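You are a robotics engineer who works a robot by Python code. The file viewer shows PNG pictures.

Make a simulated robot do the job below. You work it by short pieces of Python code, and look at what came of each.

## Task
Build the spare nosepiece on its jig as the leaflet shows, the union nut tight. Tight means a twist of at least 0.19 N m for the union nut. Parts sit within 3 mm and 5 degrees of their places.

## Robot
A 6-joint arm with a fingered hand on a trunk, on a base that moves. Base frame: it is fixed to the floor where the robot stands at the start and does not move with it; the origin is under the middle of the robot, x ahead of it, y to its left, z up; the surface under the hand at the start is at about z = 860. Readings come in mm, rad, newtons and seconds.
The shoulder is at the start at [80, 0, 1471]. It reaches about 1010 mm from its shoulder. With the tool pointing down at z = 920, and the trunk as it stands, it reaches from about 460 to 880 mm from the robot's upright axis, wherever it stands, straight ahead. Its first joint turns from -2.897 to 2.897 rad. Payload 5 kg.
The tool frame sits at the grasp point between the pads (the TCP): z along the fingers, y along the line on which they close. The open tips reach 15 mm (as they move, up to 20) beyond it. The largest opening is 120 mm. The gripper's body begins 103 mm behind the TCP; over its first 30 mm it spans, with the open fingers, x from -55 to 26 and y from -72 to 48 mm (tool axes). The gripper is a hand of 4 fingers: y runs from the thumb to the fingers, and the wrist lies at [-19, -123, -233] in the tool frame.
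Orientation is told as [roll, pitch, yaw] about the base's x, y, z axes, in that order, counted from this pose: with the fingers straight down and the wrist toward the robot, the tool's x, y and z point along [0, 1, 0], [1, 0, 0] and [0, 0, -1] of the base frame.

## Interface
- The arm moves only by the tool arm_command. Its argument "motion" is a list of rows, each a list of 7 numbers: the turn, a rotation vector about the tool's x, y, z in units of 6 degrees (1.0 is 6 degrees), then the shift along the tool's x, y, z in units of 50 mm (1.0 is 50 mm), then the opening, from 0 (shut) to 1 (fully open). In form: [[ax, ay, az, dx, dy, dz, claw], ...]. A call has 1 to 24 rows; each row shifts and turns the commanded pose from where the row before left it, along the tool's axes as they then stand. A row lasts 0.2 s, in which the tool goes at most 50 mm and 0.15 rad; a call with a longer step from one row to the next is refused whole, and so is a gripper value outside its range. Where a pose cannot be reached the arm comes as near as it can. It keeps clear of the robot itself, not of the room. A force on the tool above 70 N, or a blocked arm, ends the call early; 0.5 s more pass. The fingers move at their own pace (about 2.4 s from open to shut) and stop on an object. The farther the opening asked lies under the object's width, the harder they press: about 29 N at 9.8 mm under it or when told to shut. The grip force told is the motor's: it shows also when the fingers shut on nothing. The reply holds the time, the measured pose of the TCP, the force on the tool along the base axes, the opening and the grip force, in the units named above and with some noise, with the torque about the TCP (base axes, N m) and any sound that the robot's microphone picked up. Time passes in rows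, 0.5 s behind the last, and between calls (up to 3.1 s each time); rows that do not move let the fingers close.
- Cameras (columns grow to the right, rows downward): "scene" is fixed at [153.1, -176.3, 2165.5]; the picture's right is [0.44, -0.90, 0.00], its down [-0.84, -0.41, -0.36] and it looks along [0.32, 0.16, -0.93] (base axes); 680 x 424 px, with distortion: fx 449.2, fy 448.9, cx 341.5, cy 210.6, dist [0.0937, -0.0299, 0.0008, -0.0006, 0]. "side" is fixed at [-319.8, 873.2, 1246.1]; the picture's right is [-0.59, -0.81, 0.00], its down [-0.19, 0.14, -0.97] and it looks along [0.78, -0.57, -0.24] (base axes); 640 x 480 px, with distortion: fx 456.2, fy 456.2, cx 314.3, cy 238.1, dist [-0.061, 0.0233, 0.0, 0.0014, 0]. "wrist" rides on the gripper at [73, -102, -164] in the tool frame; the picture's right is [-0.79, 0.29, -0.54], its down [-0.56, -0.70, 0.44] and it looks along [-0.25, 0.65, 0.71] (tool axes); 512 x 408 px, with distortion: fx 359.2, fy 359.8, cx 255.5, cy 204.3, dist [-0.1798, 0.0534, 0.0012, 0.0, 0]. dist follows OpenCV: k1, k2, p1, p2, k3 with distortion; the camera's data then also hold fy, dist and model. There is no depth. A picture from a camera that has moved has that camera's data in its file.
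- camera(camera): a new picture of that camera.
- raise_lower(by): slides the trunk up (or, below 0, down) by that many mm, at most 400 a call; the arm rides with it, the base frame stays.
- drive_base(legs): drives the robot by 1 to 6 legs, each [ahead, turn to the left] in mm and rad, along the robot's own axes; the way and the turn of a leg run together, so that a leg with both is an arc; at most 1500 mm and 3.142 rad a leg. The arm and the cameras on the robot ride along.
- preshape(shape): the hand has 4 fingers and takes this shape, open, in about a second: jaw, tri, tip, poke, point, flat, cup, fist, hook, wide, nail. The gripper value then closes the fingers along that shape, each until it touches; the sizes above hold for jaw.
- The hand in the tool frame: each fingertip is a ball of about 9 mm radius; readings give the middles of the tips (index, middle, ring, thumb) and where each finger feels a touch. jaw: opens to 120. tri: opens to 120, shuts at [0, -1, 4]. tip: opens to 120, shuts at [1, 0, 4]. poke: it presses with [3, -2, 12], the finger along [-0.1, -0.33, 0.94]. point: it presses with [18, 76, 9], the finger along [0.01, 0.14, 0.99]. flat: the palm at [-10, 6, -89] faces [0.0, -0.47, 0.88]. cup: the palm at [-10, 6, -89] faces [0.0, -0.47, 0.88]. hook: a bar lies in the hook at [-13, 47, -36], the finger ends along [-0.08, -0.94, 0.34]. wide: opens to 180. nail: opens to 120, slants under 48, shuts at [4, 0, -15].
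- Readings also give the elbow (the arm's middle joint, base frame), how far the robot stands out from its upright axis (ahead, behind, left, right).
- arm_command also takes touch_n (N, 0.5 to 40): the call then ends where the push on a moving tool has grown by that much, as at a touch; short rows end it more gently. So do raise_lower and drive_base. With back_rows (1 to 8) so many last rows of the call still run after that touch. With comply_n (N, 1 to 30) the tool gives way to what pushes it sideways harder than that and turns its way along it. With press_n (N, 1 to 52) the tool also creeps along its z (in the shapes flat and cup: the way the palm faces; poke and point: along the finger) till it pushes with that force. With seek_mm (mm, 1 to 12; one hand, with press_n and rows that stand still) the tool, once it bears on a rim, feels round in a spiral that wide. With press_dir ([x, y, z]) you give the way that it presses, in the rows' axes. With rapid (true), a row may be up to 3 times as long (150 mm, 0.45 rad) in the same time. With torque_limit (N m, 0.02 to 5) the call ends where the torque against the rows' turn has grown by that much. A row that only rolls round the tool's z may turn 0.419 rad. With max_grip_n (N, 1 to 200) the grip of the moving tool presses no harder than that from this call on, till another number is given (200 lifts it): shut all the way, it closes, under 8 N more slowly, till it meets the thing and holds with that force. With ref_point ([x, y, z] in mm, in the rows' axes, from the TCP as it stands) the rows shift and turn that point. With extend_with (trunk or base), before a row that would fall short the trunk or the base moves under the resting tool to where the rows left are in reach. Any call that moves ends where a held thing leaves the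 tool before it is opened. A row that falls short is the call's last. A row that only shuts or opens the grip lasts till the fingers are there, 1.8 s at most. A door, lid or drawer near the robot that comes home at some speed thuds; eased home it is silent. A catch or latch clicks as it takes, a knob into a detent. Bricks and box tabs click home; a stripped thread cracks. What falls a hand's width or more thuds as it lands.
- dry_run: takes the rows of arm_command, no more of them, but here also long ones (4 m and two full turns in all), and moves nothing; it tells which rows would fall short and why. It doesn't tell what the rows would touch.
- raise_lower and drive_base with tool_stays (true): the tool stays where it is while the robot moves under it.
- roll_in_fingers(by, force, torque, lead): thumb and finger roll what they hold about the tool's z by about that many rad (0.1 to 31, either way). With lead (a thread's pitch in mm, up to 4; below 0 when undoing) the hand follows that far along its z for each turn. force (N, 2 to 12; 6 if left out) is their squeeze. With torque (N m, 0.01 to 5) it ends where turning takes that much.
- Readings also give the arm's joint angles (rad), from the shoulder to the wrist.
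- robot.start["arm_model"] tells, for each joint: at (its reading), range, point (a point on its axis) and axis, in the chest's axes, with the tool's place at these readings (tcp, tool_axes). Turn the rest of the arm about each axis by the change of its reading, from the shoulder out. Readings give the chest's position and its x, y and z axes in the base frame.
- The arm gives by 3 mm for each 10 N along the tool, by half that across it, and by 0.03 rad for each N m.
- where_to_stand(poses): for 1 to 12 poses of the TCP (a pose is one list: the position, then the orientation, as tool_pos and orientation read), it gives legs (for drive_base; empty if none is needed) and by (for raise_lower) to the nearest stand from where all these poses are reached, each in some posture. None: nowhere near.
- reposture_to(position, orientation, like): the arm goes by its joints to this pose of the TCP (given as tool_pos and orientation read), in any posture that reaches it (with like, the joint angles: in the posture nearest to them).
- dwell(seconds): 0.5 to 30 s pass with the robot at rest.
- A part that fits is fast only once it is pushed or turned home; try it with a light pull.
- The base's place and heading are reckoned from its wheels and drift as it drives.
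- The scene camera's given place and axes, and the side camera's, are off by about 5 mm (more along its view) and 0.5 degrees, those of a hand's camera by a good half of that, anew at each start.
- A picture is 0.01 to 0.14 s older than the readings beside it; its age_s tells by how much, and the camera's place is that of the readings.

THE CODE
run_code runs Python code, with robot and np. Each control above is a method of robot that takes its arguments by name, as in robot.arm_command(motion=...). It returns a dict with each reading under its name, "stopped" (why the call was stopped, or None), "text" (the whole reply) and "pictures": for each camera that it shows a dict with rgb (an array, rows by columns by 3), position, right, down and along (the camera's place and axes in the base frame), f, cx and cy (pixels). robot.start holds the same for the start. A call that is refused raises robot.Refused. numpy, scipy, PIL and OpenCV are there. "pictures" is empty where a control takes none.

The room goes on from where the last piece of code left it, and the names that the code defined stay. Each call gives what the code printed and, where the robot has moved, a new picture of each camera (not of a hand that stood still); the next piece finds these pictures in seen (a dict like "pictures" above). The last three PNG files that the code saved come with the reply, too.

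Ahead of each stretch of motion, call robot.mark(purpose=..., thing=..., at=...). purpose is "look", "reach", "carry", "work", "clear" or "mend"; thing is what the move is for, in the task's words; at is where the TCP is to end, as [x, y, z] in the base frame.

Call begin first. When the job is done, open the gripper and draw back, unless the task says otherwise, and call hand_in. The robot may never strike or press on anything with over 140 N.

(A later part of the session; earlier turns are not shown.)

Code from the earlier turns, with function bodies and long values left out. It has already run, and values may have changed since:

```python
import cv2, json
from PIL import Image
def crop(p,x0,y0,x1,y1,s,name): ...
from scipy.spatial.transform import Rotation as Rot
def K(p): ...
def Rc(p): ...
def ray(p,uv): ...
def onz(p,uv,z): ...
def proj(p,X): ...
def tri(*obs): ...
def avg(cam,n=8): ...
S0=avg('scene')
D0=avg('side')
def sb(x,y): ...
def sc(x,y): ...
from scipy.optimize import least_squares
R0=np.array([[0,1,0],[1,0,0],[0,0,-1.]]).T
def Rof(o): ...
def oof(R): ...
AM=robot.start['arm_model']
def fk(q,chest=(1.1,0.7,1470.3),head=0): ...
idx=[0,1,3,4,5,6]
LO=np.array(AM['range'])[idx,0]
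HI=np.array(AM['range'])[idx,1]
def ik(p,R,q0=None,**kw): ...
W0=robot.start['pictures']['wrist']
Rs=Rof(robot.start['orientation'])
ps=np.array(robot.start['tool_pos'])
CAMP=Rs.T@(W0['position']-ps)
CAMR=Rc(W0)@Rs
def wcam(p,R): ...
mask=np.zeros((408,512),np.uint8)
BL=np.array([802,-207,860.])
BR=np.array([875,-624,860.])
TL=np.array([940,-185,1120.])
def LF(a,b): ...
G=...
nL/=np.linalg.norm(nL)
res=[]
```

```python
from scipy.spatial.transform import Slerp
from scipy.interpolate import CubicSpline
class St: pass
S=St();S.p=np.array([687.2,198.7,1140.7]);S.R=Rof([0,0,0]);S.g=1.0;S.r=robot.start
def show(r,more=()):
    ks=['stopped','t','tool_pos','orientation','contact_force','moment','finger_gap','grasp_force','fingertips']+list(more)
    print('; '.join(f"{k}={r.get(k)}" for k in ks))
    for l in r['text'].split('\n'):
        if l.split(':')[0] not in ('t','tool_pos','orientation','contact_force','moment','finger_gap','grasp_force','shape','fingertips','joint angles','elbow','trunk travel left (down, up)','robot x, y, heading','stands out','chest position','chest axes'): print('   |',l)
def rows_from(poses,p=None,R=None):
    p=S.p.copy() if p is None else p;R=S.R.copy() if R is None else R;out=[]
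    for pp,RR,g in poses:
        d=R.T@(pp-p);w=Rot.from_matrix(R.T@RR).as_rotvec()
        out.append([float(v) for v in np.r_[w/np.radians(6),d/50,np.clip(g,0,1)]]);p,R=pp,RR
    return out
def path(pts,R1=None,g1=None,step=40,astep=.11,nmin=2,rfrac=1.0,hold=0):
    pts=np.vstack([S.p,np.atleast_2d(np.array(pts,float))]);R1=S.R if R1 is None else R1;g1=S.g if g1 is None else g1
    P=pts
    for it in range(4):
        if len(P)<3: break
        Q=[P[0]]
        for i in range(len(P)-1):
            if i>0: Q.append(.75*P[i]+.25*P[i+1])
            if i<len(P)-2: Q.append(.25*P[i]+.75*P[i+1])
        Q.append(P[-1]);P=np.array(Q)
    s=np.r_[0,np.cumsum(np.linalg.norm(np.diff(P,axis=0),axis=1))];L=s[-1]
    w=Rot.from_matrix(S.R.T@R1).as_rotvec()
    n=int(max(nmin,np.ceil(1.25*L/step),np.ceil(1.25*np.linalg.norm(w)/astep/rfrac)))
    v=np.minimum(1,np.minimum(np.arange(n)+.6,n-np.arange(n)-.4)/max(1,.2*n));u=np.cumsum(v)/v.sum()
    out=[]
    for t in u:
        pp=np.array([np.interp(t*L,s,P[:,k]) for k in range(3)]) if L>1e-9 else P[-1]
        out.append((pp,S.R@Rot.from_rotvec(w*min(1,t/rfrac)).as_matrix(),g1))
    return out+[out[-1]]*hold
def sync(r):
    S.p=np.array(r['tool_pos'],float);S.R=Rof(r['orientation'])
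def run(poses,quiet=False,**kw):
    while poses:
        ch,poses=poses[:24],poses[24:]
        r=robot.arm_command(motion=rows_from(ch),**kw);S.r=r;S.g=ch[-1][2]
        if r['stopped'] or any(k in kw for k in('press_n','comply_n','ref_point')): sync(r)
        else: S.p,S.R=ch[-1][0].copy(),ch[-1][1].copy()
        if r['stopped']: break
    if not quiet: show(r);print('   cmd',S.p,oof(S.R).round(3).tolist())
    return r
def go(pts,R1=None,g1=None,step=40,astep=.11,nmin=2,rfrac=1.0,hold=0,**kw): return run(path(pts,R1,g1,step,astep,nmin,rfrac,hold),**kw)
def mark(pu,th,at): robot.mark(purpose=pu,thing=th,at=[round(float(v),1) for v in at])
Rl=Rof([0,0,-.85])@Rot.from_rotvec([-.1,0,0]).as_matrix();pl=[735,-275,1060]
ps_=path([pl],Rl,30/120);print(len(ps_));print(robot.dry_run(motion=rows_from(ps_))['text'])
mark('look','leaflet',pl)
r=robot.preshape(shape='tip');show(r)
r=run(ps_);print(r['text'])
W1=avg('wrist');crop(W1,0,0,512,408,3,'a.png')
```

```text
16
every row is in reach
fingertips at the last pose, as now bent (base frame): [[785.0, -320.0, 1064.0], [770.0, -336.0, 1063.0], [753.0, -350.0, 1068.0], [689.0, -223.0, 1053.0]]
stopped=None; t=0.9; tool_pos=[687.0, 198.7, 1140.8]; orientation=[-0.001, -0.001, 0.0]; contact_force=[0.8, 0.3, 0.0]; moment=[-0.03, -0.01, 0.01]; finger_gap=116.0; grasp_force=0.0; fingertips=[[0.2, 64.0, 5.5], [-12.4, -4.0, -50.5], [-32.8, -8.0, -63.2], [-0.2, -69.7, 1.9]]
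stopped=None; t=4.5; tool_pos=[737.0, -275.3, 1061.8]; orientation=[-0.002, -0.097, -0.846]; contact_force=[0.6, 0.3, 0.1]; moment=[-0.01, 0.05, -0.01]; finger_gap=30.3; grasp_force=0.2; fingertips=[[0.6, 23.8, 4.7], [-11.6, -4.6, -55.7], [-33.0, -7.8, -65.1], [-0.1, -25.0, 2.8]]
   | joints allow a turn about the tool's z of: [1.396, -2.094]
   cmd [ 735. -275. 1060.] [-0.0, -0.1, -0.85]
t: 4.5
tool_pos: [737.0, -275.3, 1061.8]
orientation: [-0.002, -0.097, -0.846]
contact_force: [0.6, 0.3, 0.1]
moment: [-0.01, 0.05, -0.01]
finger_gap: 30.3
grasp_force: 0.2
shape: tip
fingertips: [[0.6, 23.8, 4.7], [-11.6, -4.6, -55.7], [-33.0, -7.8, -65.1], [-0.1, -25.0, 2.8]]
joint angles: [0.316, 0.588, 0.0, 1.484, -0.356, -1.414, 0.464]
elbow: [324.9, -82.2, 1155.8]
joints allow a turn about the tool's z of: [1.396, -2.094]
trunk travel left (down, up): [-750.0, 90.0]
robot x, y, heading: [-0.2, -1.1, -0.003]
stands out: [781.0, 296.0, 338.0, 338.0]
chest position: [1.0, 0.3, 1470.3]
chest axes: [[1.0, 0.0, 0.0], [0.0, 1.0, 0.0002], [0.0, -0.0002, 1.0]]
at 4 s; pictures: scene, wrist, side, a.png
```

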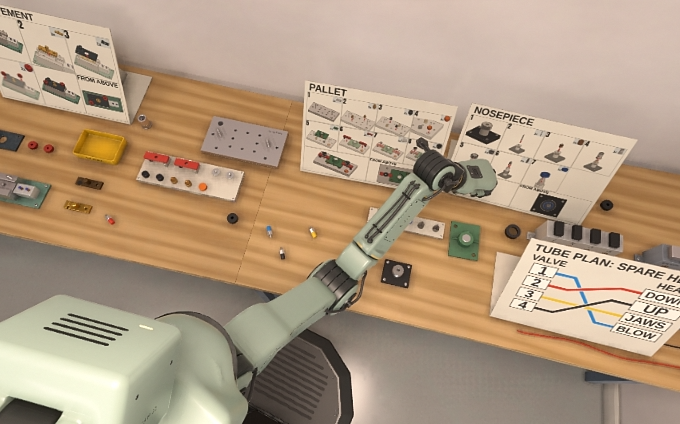

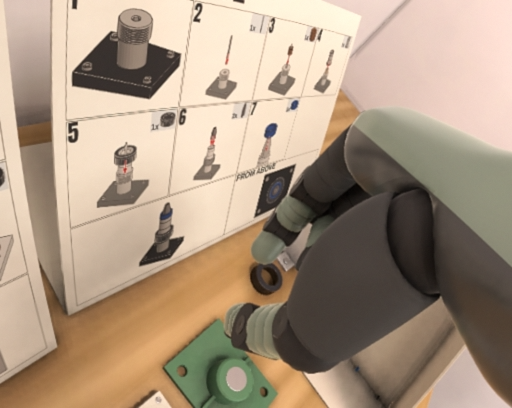

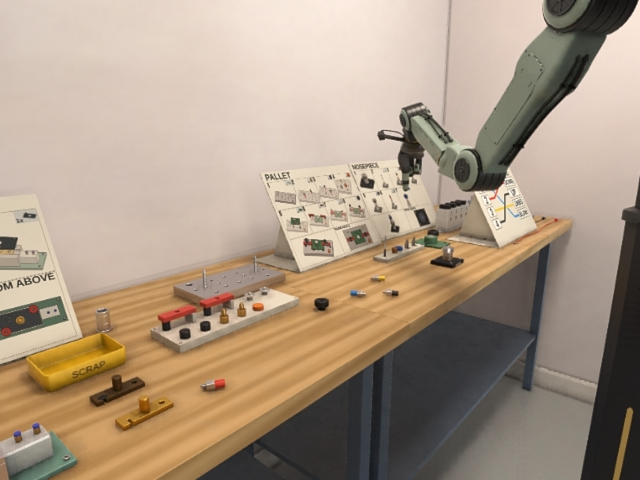

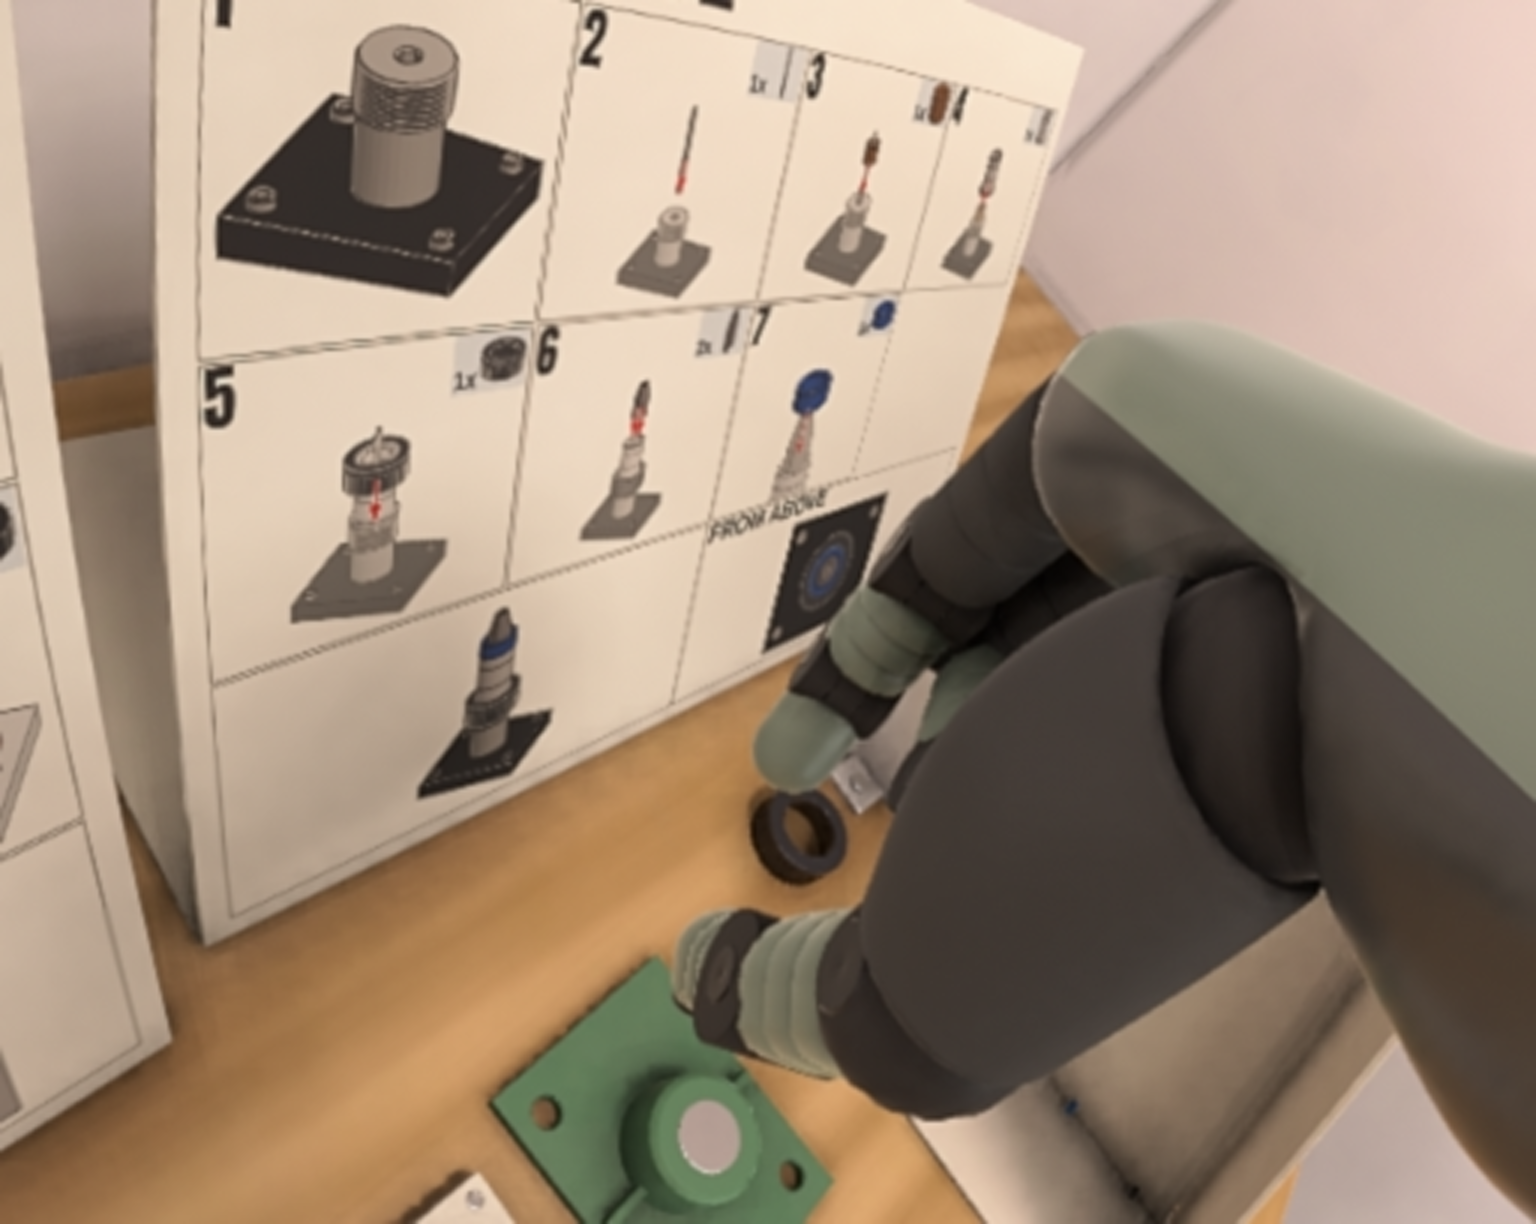

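```python
W1=avg('wrist',24)
def rectify(p,corn,a0,a1,b0,b1,s):
    # corn: homography from leaflet mm to undistorted px
    A,B=np.meshgrid(np.arange(a0,a1,1/s),np.arange(b0,b1,1/s))
    n=cv2.perspectiveTransform(np.dstack([A,B]).astype(np.float64),corn).reshape(-1,2)
    uv=cv2.projectPoints(np.c_[n,np.ones(len(n))],np.zeros(3),np.zeros(3),K(p),np.array(p['dist']))[0].reshape(A.shape+(2,)).astype(np.float32)
    return cv2.remap(p['rgb'],uv[...,0],uv[...,1],cv2.INTER_LANCZOS4)
px=np.array([(200,362),(1005,283),(1057,110),(582,5),(232,915),(215,685),(955,447)],float)/3-1/3
mm=np.array([(0,85),(400,85),(400,0),(100,0),(0,255),(0,170),(400,170)],float)
n=cv2.undistortPointsIter(px[:,None],K(W1),np.array(W1['dist']),None,None,(3,100,1e-9))[:,0]
H,_=cv2.findHomography(mm,n)
def sharp(im,s=5,a=1.2): return np.clip(im*(1+a)-a*cv2.GaussianBlur(im.astype(float),(0,0),s),0,255).astype(np.uint8)
Image.fromarray(sharp(rectify(W1,H,100,405,-5,90,5))).save('a.png')
Image.fromarray(sharp(rectify(W1,H,20,305,80,175,5.5))).save('b.png')
Image.fromarray(sharp(rectify(W1,H,50,350,165,260,5))).save('c.png')
```

```text
at 4 s; pictures: a.png, b.png, c.png
```

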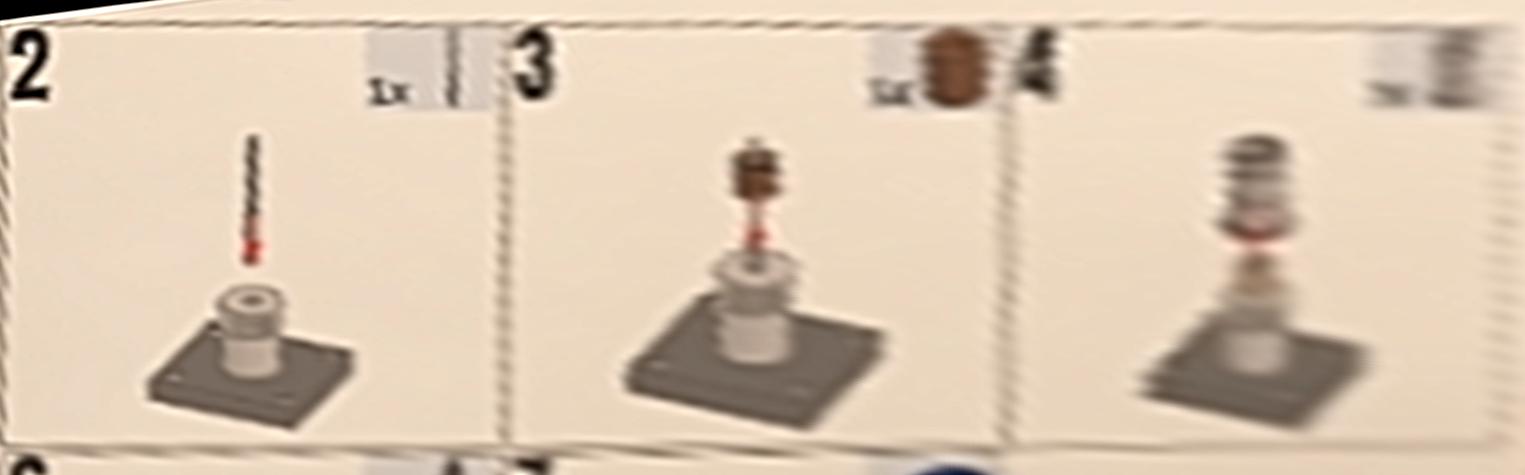

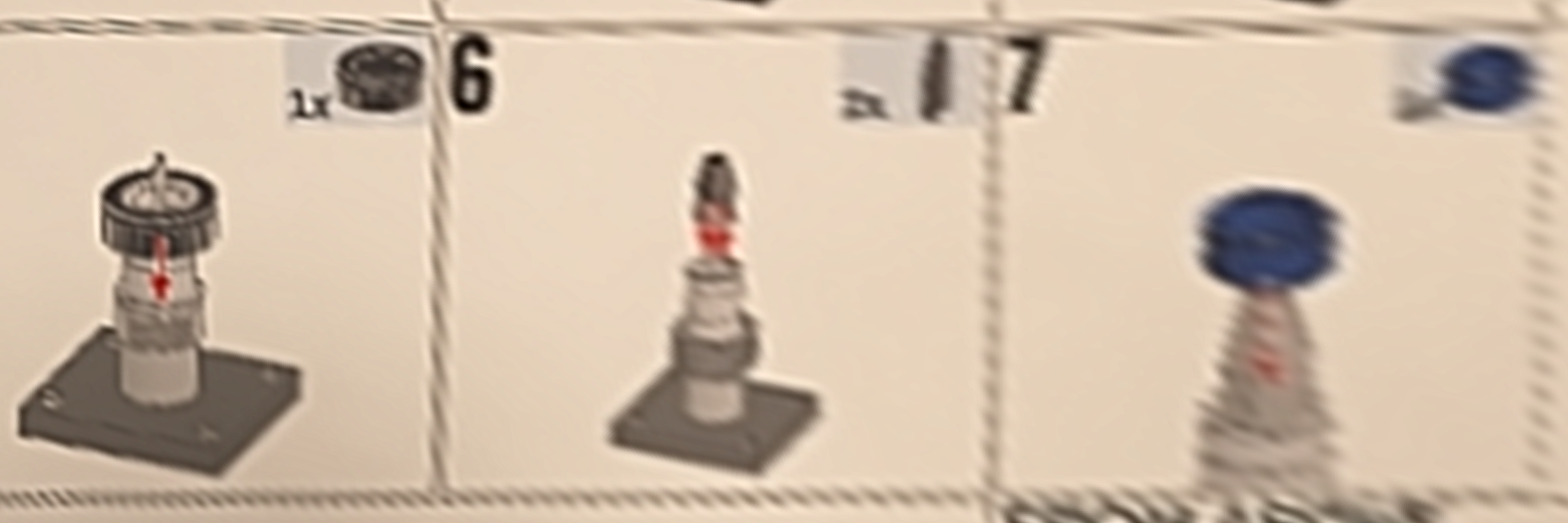

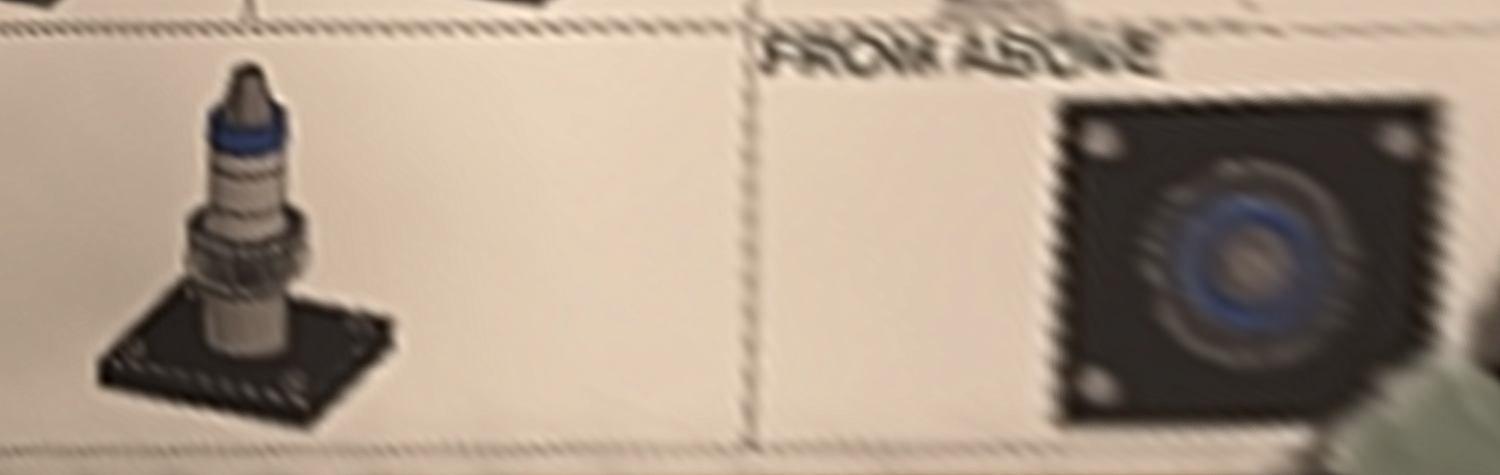

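```python
def toolpose(p):
    R=Rc(p).T@CAMR; return np.array(p['position'])-R@CAMP,R
r=S.r;Rs=Rof(r['orientation']);w=r['pictures']['wrist'];print(Rs.T@(w['position']-np.array(r['tool_pos'])),Rc(w)@Rs-CAMR)
print(toolpose(W1)[0],oof(toolpose(W1)[1]).round(4).tolist())
print(proj(W1,[toolpose(W1)[0]+toolpose(W1)[1]@np.array(r['fingertips'][i]) for i in (0,3)])*3+1)
objs={'pinb':(622,-66,872),'pint':(622,-66,935),'bush':(636,-120,884),'ring':(652,-157,878),'j1':(654,-195,890),'j2':(665,-240,890),'jig':(489,-191,905)}
for p,yaw in [((670,-235,965),-.5),((660,-220,960),-.3),((650,-200,960),-.3),((660,-240,950),-.3),((622,-66,960),-.3),((622,-66,960),0)]:
    c=wcam(p,Rof([0,0,yaw]));print(p,yaw,{k:proj(c,v).round().astype(int).tolist() for k,v in objs.items()})
```

```text
Traceback (most recent call last):
  File "code8", line 4, in <module>
    r=S.r;Rs=Rof(r['orientation']);w=r['pictures']['wrist'];print(Rs.T@(w['position']-np.array(r['tool_pos'])),Rc(w)@Rs-CAMR)
                                     ~~~~~~~~~~~~~^^^^^^^^^
KeyError: 'wrist'
at 4 s; pictures: none, as the robot has not moved
```

```python
r=S.r;Rs=Rof(r['orientation']);w=W1;print(Rs.T@(w['position']-np.array(r['tool_pos'])),(Rc(w)@Rs-CAMR).round(4).tolist())
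rr=robot.camera(camera='wrist');print(rr.keys())
for i in range(4):
    w=robot.camera(camera='wrist')['pictures']['wrist'];print(w['position'],w['along'].tolist(),w['age_s'])
print(toolpose(W1)[0],oof(toolpose(W1)[1]).round(4).tolist())
print(proj(W1,[toolpose(W1)[0]+toolpose(W1)[1]@np.array(r['fingertips'][i]) for i in (0,3)])*3+1)
objs={'pinb':(622,-66,872),'pint':(622,-66,935),'bush':(636,-120,884),'ring':(652,-157,878),'j1':(654,-195,890),'j2':(665,-240,890),'jig':(489,-191,905)}
for p,yaw in [((670,-235,965),-.5),((660,-220,960),-.3),((650,-200,960),-.3),((660,-240,950),-.3),((622,-66,960),-.3),((622,-66,960),0)]:
    c=wcam(p,Rof([0,0,yaw]));print(p,yaw,{k:proj(c,v).round().astype(int).tolist() for k,v in objs.items()})
```

```text
[  73.02 -100.61 -165.67] [[0.0003, -0.0026, -0.0018], [0.0002, 0.0009, 0.0017], [-0.0014, 0.0021, -0.0024]]
dict_keys(['stopped', 'text', 'taken', 'pictures'])
[ 714.9 -139.7 1216.8] [0.2871, -0.7071, -0.6461] 0.049
[ 714.9 -139.7 1216.8] [0.2871, -0.7071, -0.6461] 0.049
[ 714.9 -139.7 1216.8] [0.2871, -0.7071, -0.6461] 0.049
[ 714.9 -139.7 1216.8] [0.2871, -0.7071, -0.6461] 0.049
[ 737.64 -275.24 1062.15] [-0.003, -0.1003, -0.8469]
[[769.42 751.61]
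 [699.04 963.38]]
(670, -235, 965) -0.5 {'pinb': [-111, 401], 'pint': [-176, 408], 'bush': [14, 364], 'ring': [79, 338], 'j1': [141, 332], 'j2': [202, 316], 'jig': [139, 722]}
(660, -220, 960) -0.3 {'pinb': [-62, 315], 'pint': [-88, 287], 'bush': [41, 311], 'ring': [104, 302], 'j1': [164, 309], 'j2': [223, 307], 'jig': [103, 676]}
(650, -200, 960) -0.3 {'pinb': [-18, 307], 'pint': [-28, 278], 'bush': [78, 303], 'ring': [136, 296], 'j1': [192, 301], 'j2': [246, 300], 'jig': [157, 614]}
(660, -240, 950) -0.3 {'pinb': [-109, 304], 'pint': [-161, 269], 'bush': [7, 298], 'ring': [77, 291], 'j1': [140, 298], 'j2': [205, 298], 'jig': [41, 740]}
(622, -66, 960) -0.3 {'pinb': [188, 313], 'pint': [228, 292], 'bush': [257, 306], 'ring': [289, 299], 'j1': [329, 301], 'j2': [362, 299], 'jig': [348, 514]}
(622, -66, 960) 0 {'pinb': [188, 313], 'pint': [228, 292], 'bush': [258, 327], 'ring': [293, 331], 'j1': [335, 345], 'j2': [370, 354], 'jig': [300, 585]}
at 4 s; pictures: none, as the robot has not moved
```

```python
V={'leaf':W1}
def shot(name,s=3,save='a.png',box=None):
    w=avg('wrist',8);w['r']=S.r;w['cmd']=(S.p.copy(),S.R.copy());V[name]=w
    if save: crop(w,*(box or (0,0,512,408)),s,save)
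    return w
V['leaf']['r']=S.r;V['leaf']['cmd']=(S.p.copy(),S.R.copy())
p=[656,-228,955];mark('look','jaws, ring and bush on the tray',p)
go([p],Rof([0,0,-.3]),26/120,hold=1)
w=shot('tray');crop(w,0,230,260,380,6,'b.png')
```

```text
stopped=None; t=6.5; tool_pos=[654.8, -229.8, 957.3]; orientation=[0.002, -0.004, -0.299]; contact_force=[0.4, 0.1, 0.5]; moment=[0.01, -0.02, -0.01]; finger_gap=23.4; grasp_force=0.1; fingertips=[[0.9, 22.1, 4.7], [-11.5, -4.3, -56.1], [-33.3, -7.4, -66.4], [-0.2, -23.5, 3.3]]
   | joints allow a turn about the tool's z of: [2.269, -1.92]
   cmd [ 656. -228.  955.] [0.0, 0.0, -0.3]
at 6 s; pictures: scene, wrist, side, a.png, b.png
```

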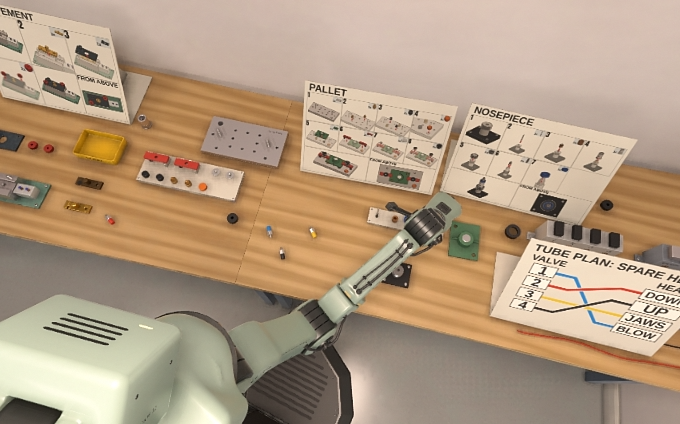

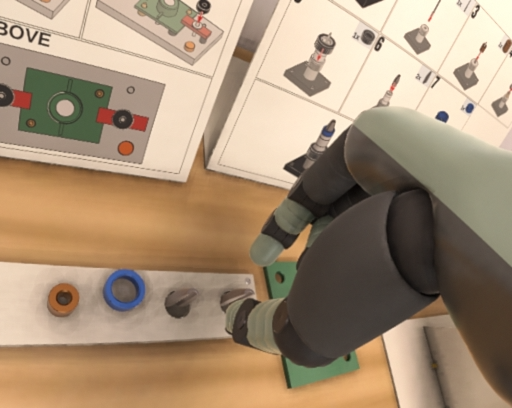

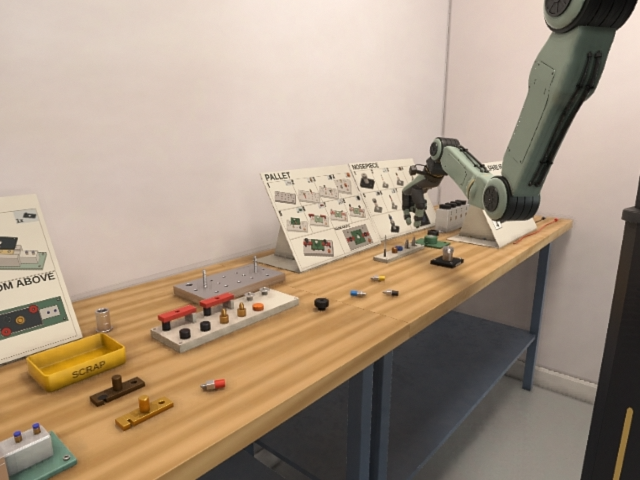

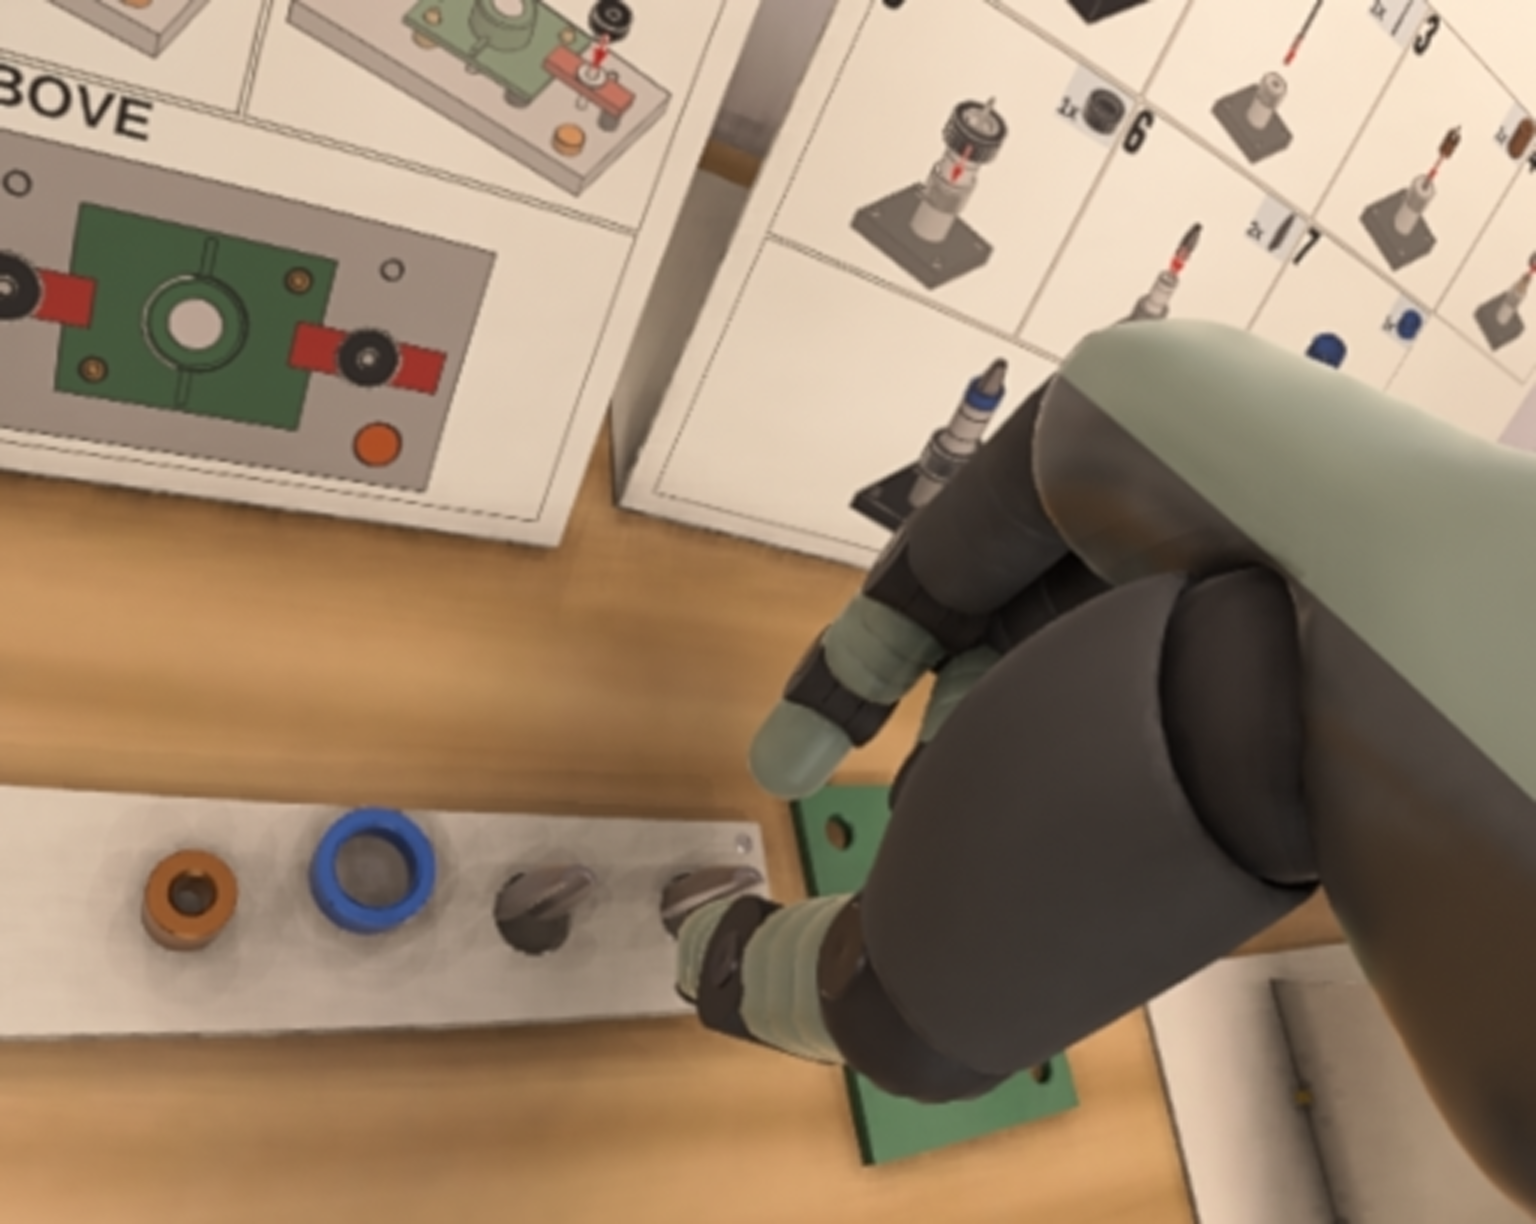

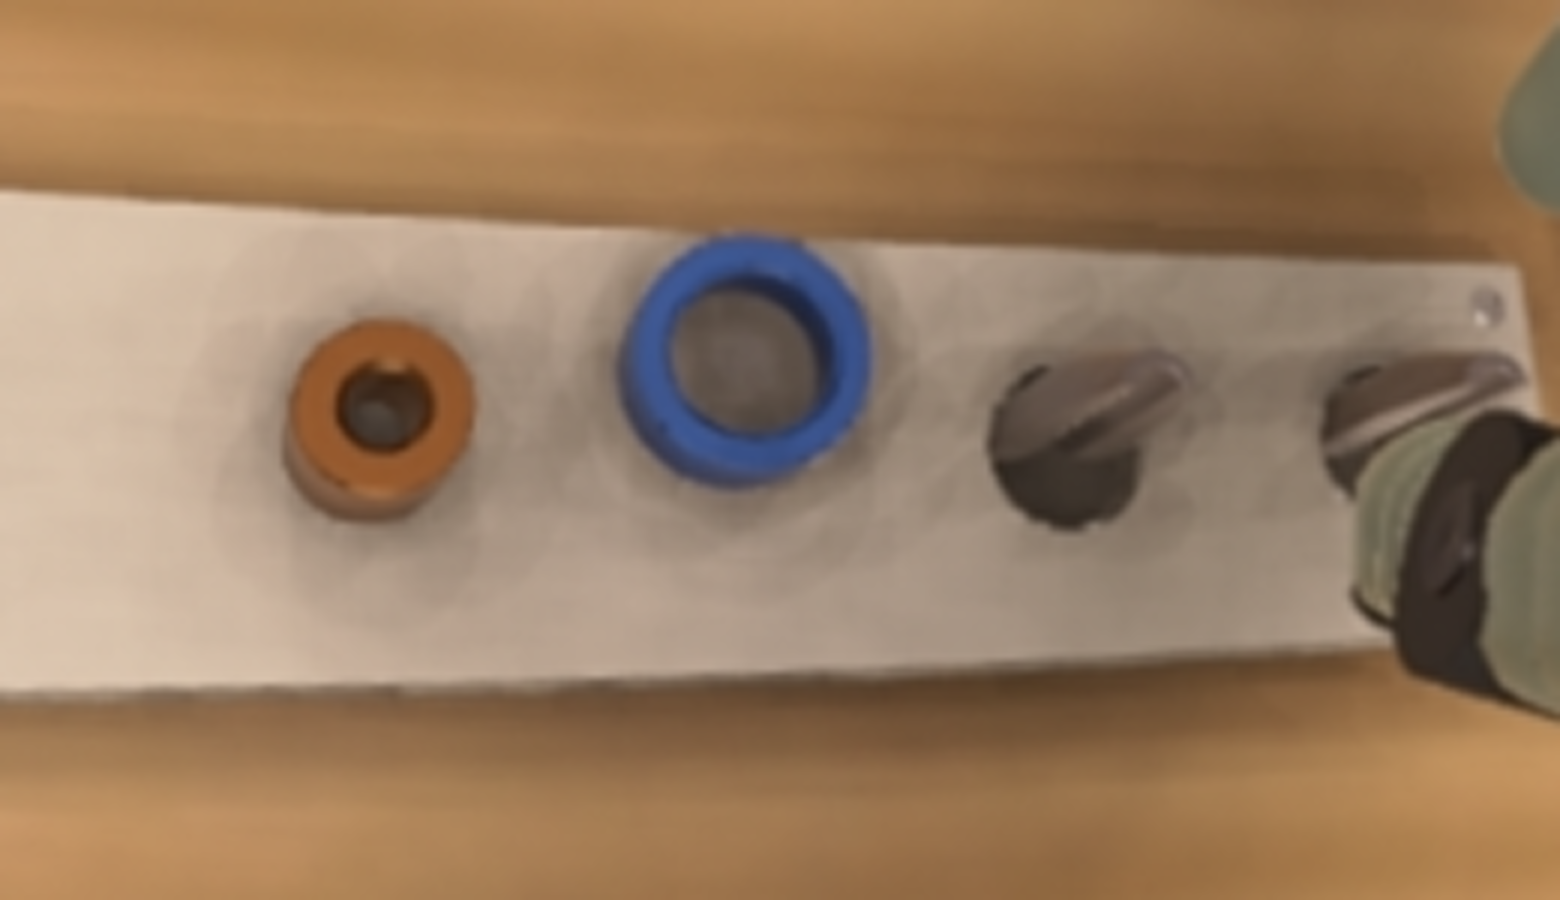

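```python
def u3(x,y): return ((x+.5)/3-.5,(y+.5)/3-.5)
def uz(x,y,x0,y0,s): return (x0+(x+.5)/s-.5,y0+(y+.5)/s-.5)
A,B=V['leaf'],V['tray']
pairs={'trayscrew':((474,1199),(743,843)),'traycorner':((481,1173),(759,822)),'greenhole':((545,1111),(839,831)),'greenhole2':((791,1175),(1041,1070)),'BL':((207,946),(620,508)),'BLin':((232,915),(657,493)),'pallBR':((171,1041),(557,546)),'L':((215,685),(768,236)),'mid':((508,585),(1018,337)),'greenc':((492,1101),(799,801))}
for k,(a,b) in pairs.items(): print(k,*tri((A,u3(*a)),(B,u3(*b))))
for nm,uv,z in [('bush',(385,405),886),('ring',(748,352),881),('j1hole',(1065,447),872)]:
    print(nm,onz(B,uz(*uv,0,230,6),z))
print('scene',onz(S0,sb(270,170),886),onz(S0,sb(350,177),881),onz(S0,sb(161,160),872),onz(S0,sb(289,482),905),onz(S0,sb(557,207),872))
```

```text
trayscrew [ 690.4  -273.41  876.2 ] [0.51, 0.51]
traycorner [ 696.74 -277.31  878.56] [0.94, 0.94]
greenhole [ 704.84 -309.73  871.09] [0.33, 0.33]
greenhole2 [ 643.34 -390.45  870.12] [0.22, 0.22]
BL [ 791.57 -225.68  869.16] [0.37, 0.37]
BLin [ 797.02 -234.16  876.36] [0.09, 0.09]
pallBR [ 767.15 -207.03  871.28] [0.29, 0.29]
L [ 839.54 -226.21  950.92] [0.54, 0.54]
mid [ 856.93 -323.7   953.82] [0.36, 0.36]
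greenc [ 714.61 -298.19  864.03] [0.89, 0.89]
bush [ 641.19 -138.34  886.  ]
ring [ 658.04 -174.54  881.  ]
j1hole [ 659.   -216.59  872.  ]
scene [ 642.02 -115.08  886.  ] [ 658.3  -152.56  881.  ] [627.81 -62.33 872.  ] [ 494.05 -187.48  905.  ] [ 693.03 -252.23  872.  ]
at 6 s; pictures: none, as the robot has not moved
```

```python
p=[622,-110,968];mark('reach','bit',p)
go([p],Rof([0,0,-.3]),26/120,hold=1)
w=shot('pin1');crop(w,100,240,300,380,7,'b.png')
print(proj(w,[(627,-85,876),(627,-85,938)]))
```

```text
stopped=None; t=7.8; tool_pos=[621.2, -110.1, 970.4]; orientation=[0.002, -0.004, -0.3]; contact_force=[0.4, 0.4, -0.1]; moment=[0.03, 0.04, 0.01]; finger_gap=23.4; grasp_force=0.1; fingertips=[[0.9, 22.1, 4.7], [-11.5, -4.3, -56.1], [-33.3, -7.4, -66.4], [-0.2, -23.5, 3.3]]
   | joints allow a turn about the tool's z of: [1.396, -1.92]
   cmd [ 622. -110.  968.] [0.0, 0.0, -0.3]
[[153.37 300.07]
 [185.84 275.82]]
at 8 s; pictures: scene, wrist, side, a.png, b.png
```

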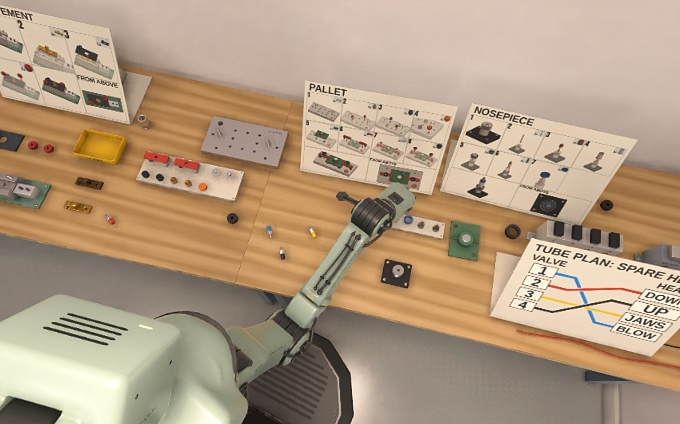

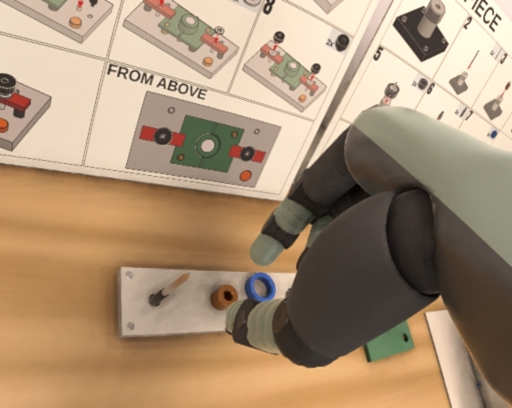

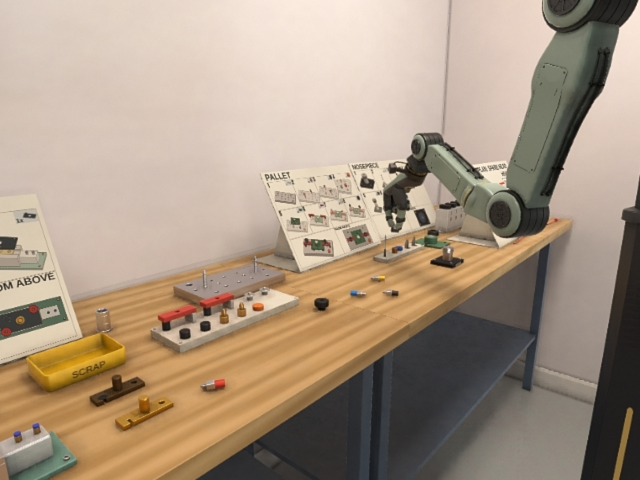

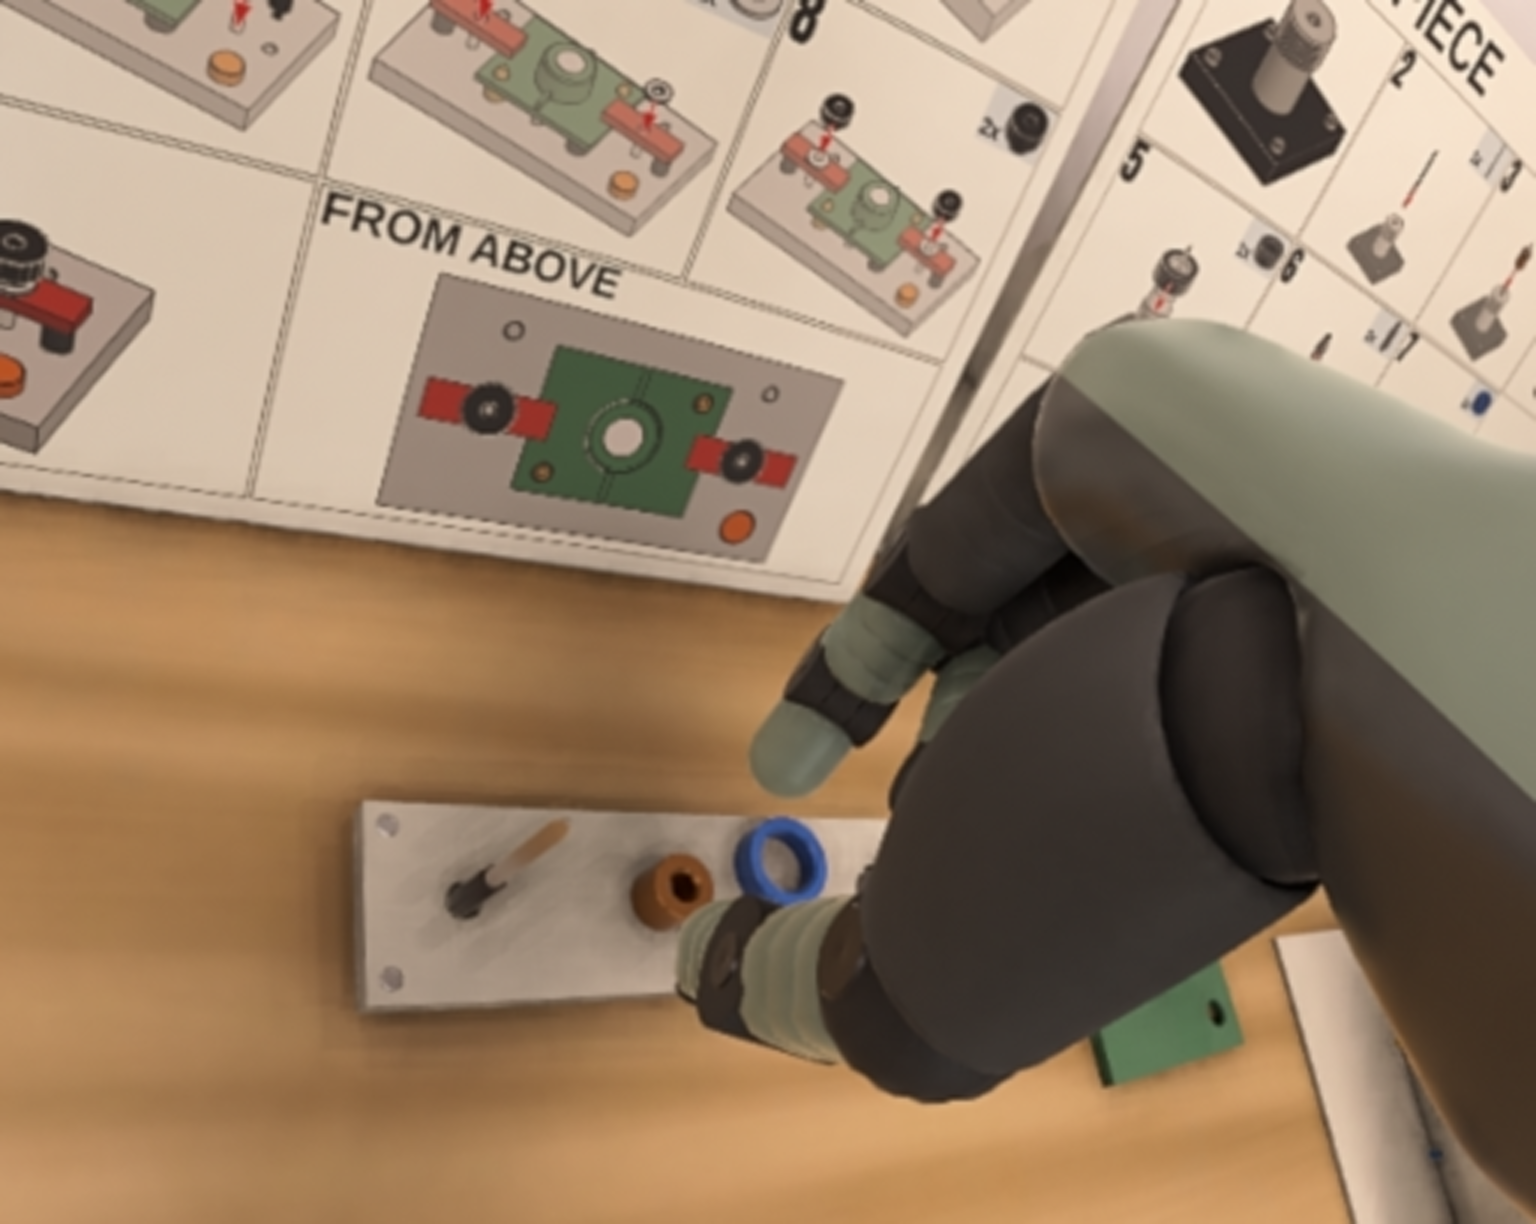

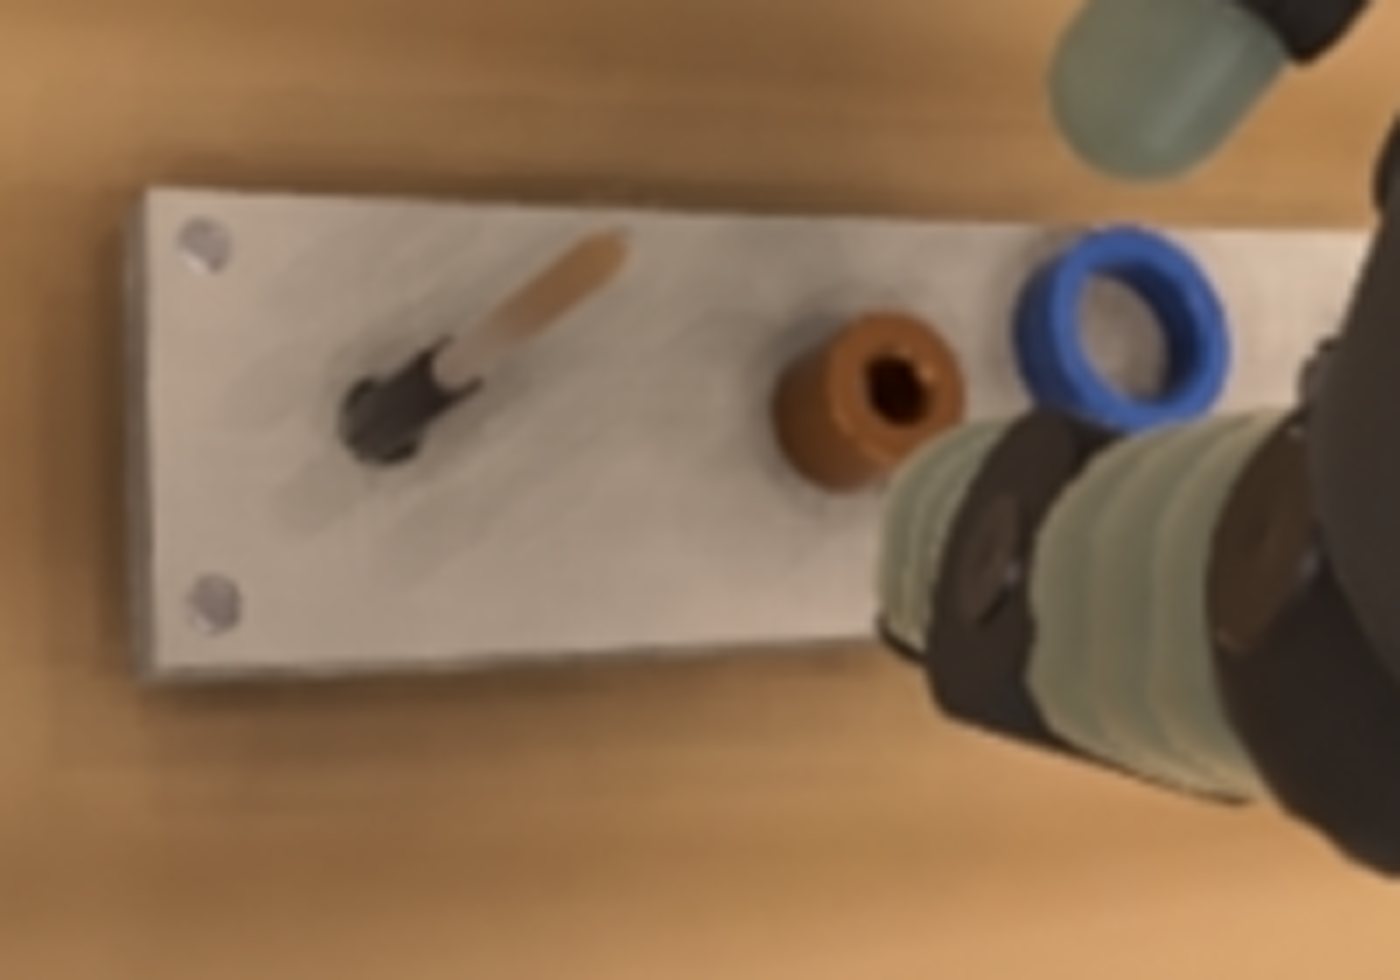

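```python
W0['r']=robot.start;W0['cmd']=(np.array([687.2,198.7,1140.7]),Rof([0,0,0]));V['start']=W0
for k,w in V.items():
    r=w['r'];Rs=Rof(r['orientation']);print(k,Rs.T@(w['position']-np.array(r['tool_pos'])),Rot.from_matrix((Rc(w)@Rs).T@CAMR).as_rotvec().round(4).tolist(), 'fk',fk(r['joint angles'],r['chest position'])[0]-r['tool_pos'])
A,B,C=V['leaf'],V['tray'],V['pin1']
print('bush',*tri((B,uz(385,405,0,230,6)),(C,uz(897,388,100,240,7))))
print('ring',*tri((B,uz(752,352,0,230,6)),(C,uz(1138,327,100,240,7))))
print('gh2',*tri((A,u3(791,1175)),(B,u3(1041,1070)),(C,u3(1217,1012))))
print('pinhole',onz(C,uz(380,420,100,240,7),876),'top',onz(C,uz(617,240,100,240,7),940))
def over(w,pts,box,s,name,circ=()):
    x0,y0,x1,y1=box
    im=cv2.resize(np.ascontiguousarray(w['rgb'][y0:y1,x0:x1]),None,fx=s,fy=s,interpolation=cv2.INTER_CUBIC)
    T=lambda uv:((np.atleast_2d(uv)-[x0,y0]+.5)*s-.5)
    for X in pts:
        u=T(proj(w,X))[0];cv2.drawMarker(im,(int(round(u[0])),int(round(u[1]))),(255,0,0),cv2.MARKER_CROSS,12,1)
    for c in circ:
        for u in T(proj(w,c)): cv2.circle(im,(int(round(u[0])),int(round(u[1]))),1,(0,255,0),-1)
    Image.fromarray(im).save(name)
def ring(c,r,n=48,ax=(0,0,1)):
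    ax=np.array(ax,float);ax/=np.linalg.norm(ax);a=np.cross(ax,[1,0,0.01]);a/=np.linalg.norm(a);b=np.cross(ax,a)
    t=np.linspace(0,2*np.pi,n,endpoint=False);return np.array(c)+r*(np.outer(np.cos(t),a)+np.outer(np.sin(t),b))
r=C['r'];tp=np.array(r['tool_pos']);Rs=Rof(r['orientation'])
tips=[tp+Rs@np.array(r['fingertips'][i]) for i in (0,3)]
over(C,tips+[tp],(200,210,320,370),7,'a.png',[ring(t,9,ax=t-C['position']) for t in tips])
```

```text
leaf [  73.02 -100.61 -165.67] [-0.0033, -0.0011, 0.0009] fk [0.12 0.86 0.61]
tray [  74.49 -100.27 -162.95] [0.0005, -0.0013, 0.0016] fk [ 1.33  1.03 -2.04]
pin1 [  70.9   -99.78 -164.06] [0.0, -0.0007, 0.0011] fk [ 0.75 -0.84 -0.88]
start [  72.23 -100.53 -165.77] [0.0, 0.0, 0.0] fk [0.09 1.39 1.42]
bush [ 639.28 -138.11  892.81] [0.13, 0.13]
ring [ 656.43 -173.82  886.86] [0.18, 0.18]
gh2 [ 643.7  -388.6   872.43] [0.33, 0.96, 0.79]
pinhole [627.46 -85.3  876.  ] top [627.72 -85.28 940.  ]
at 8 s; pictures: a.png
```

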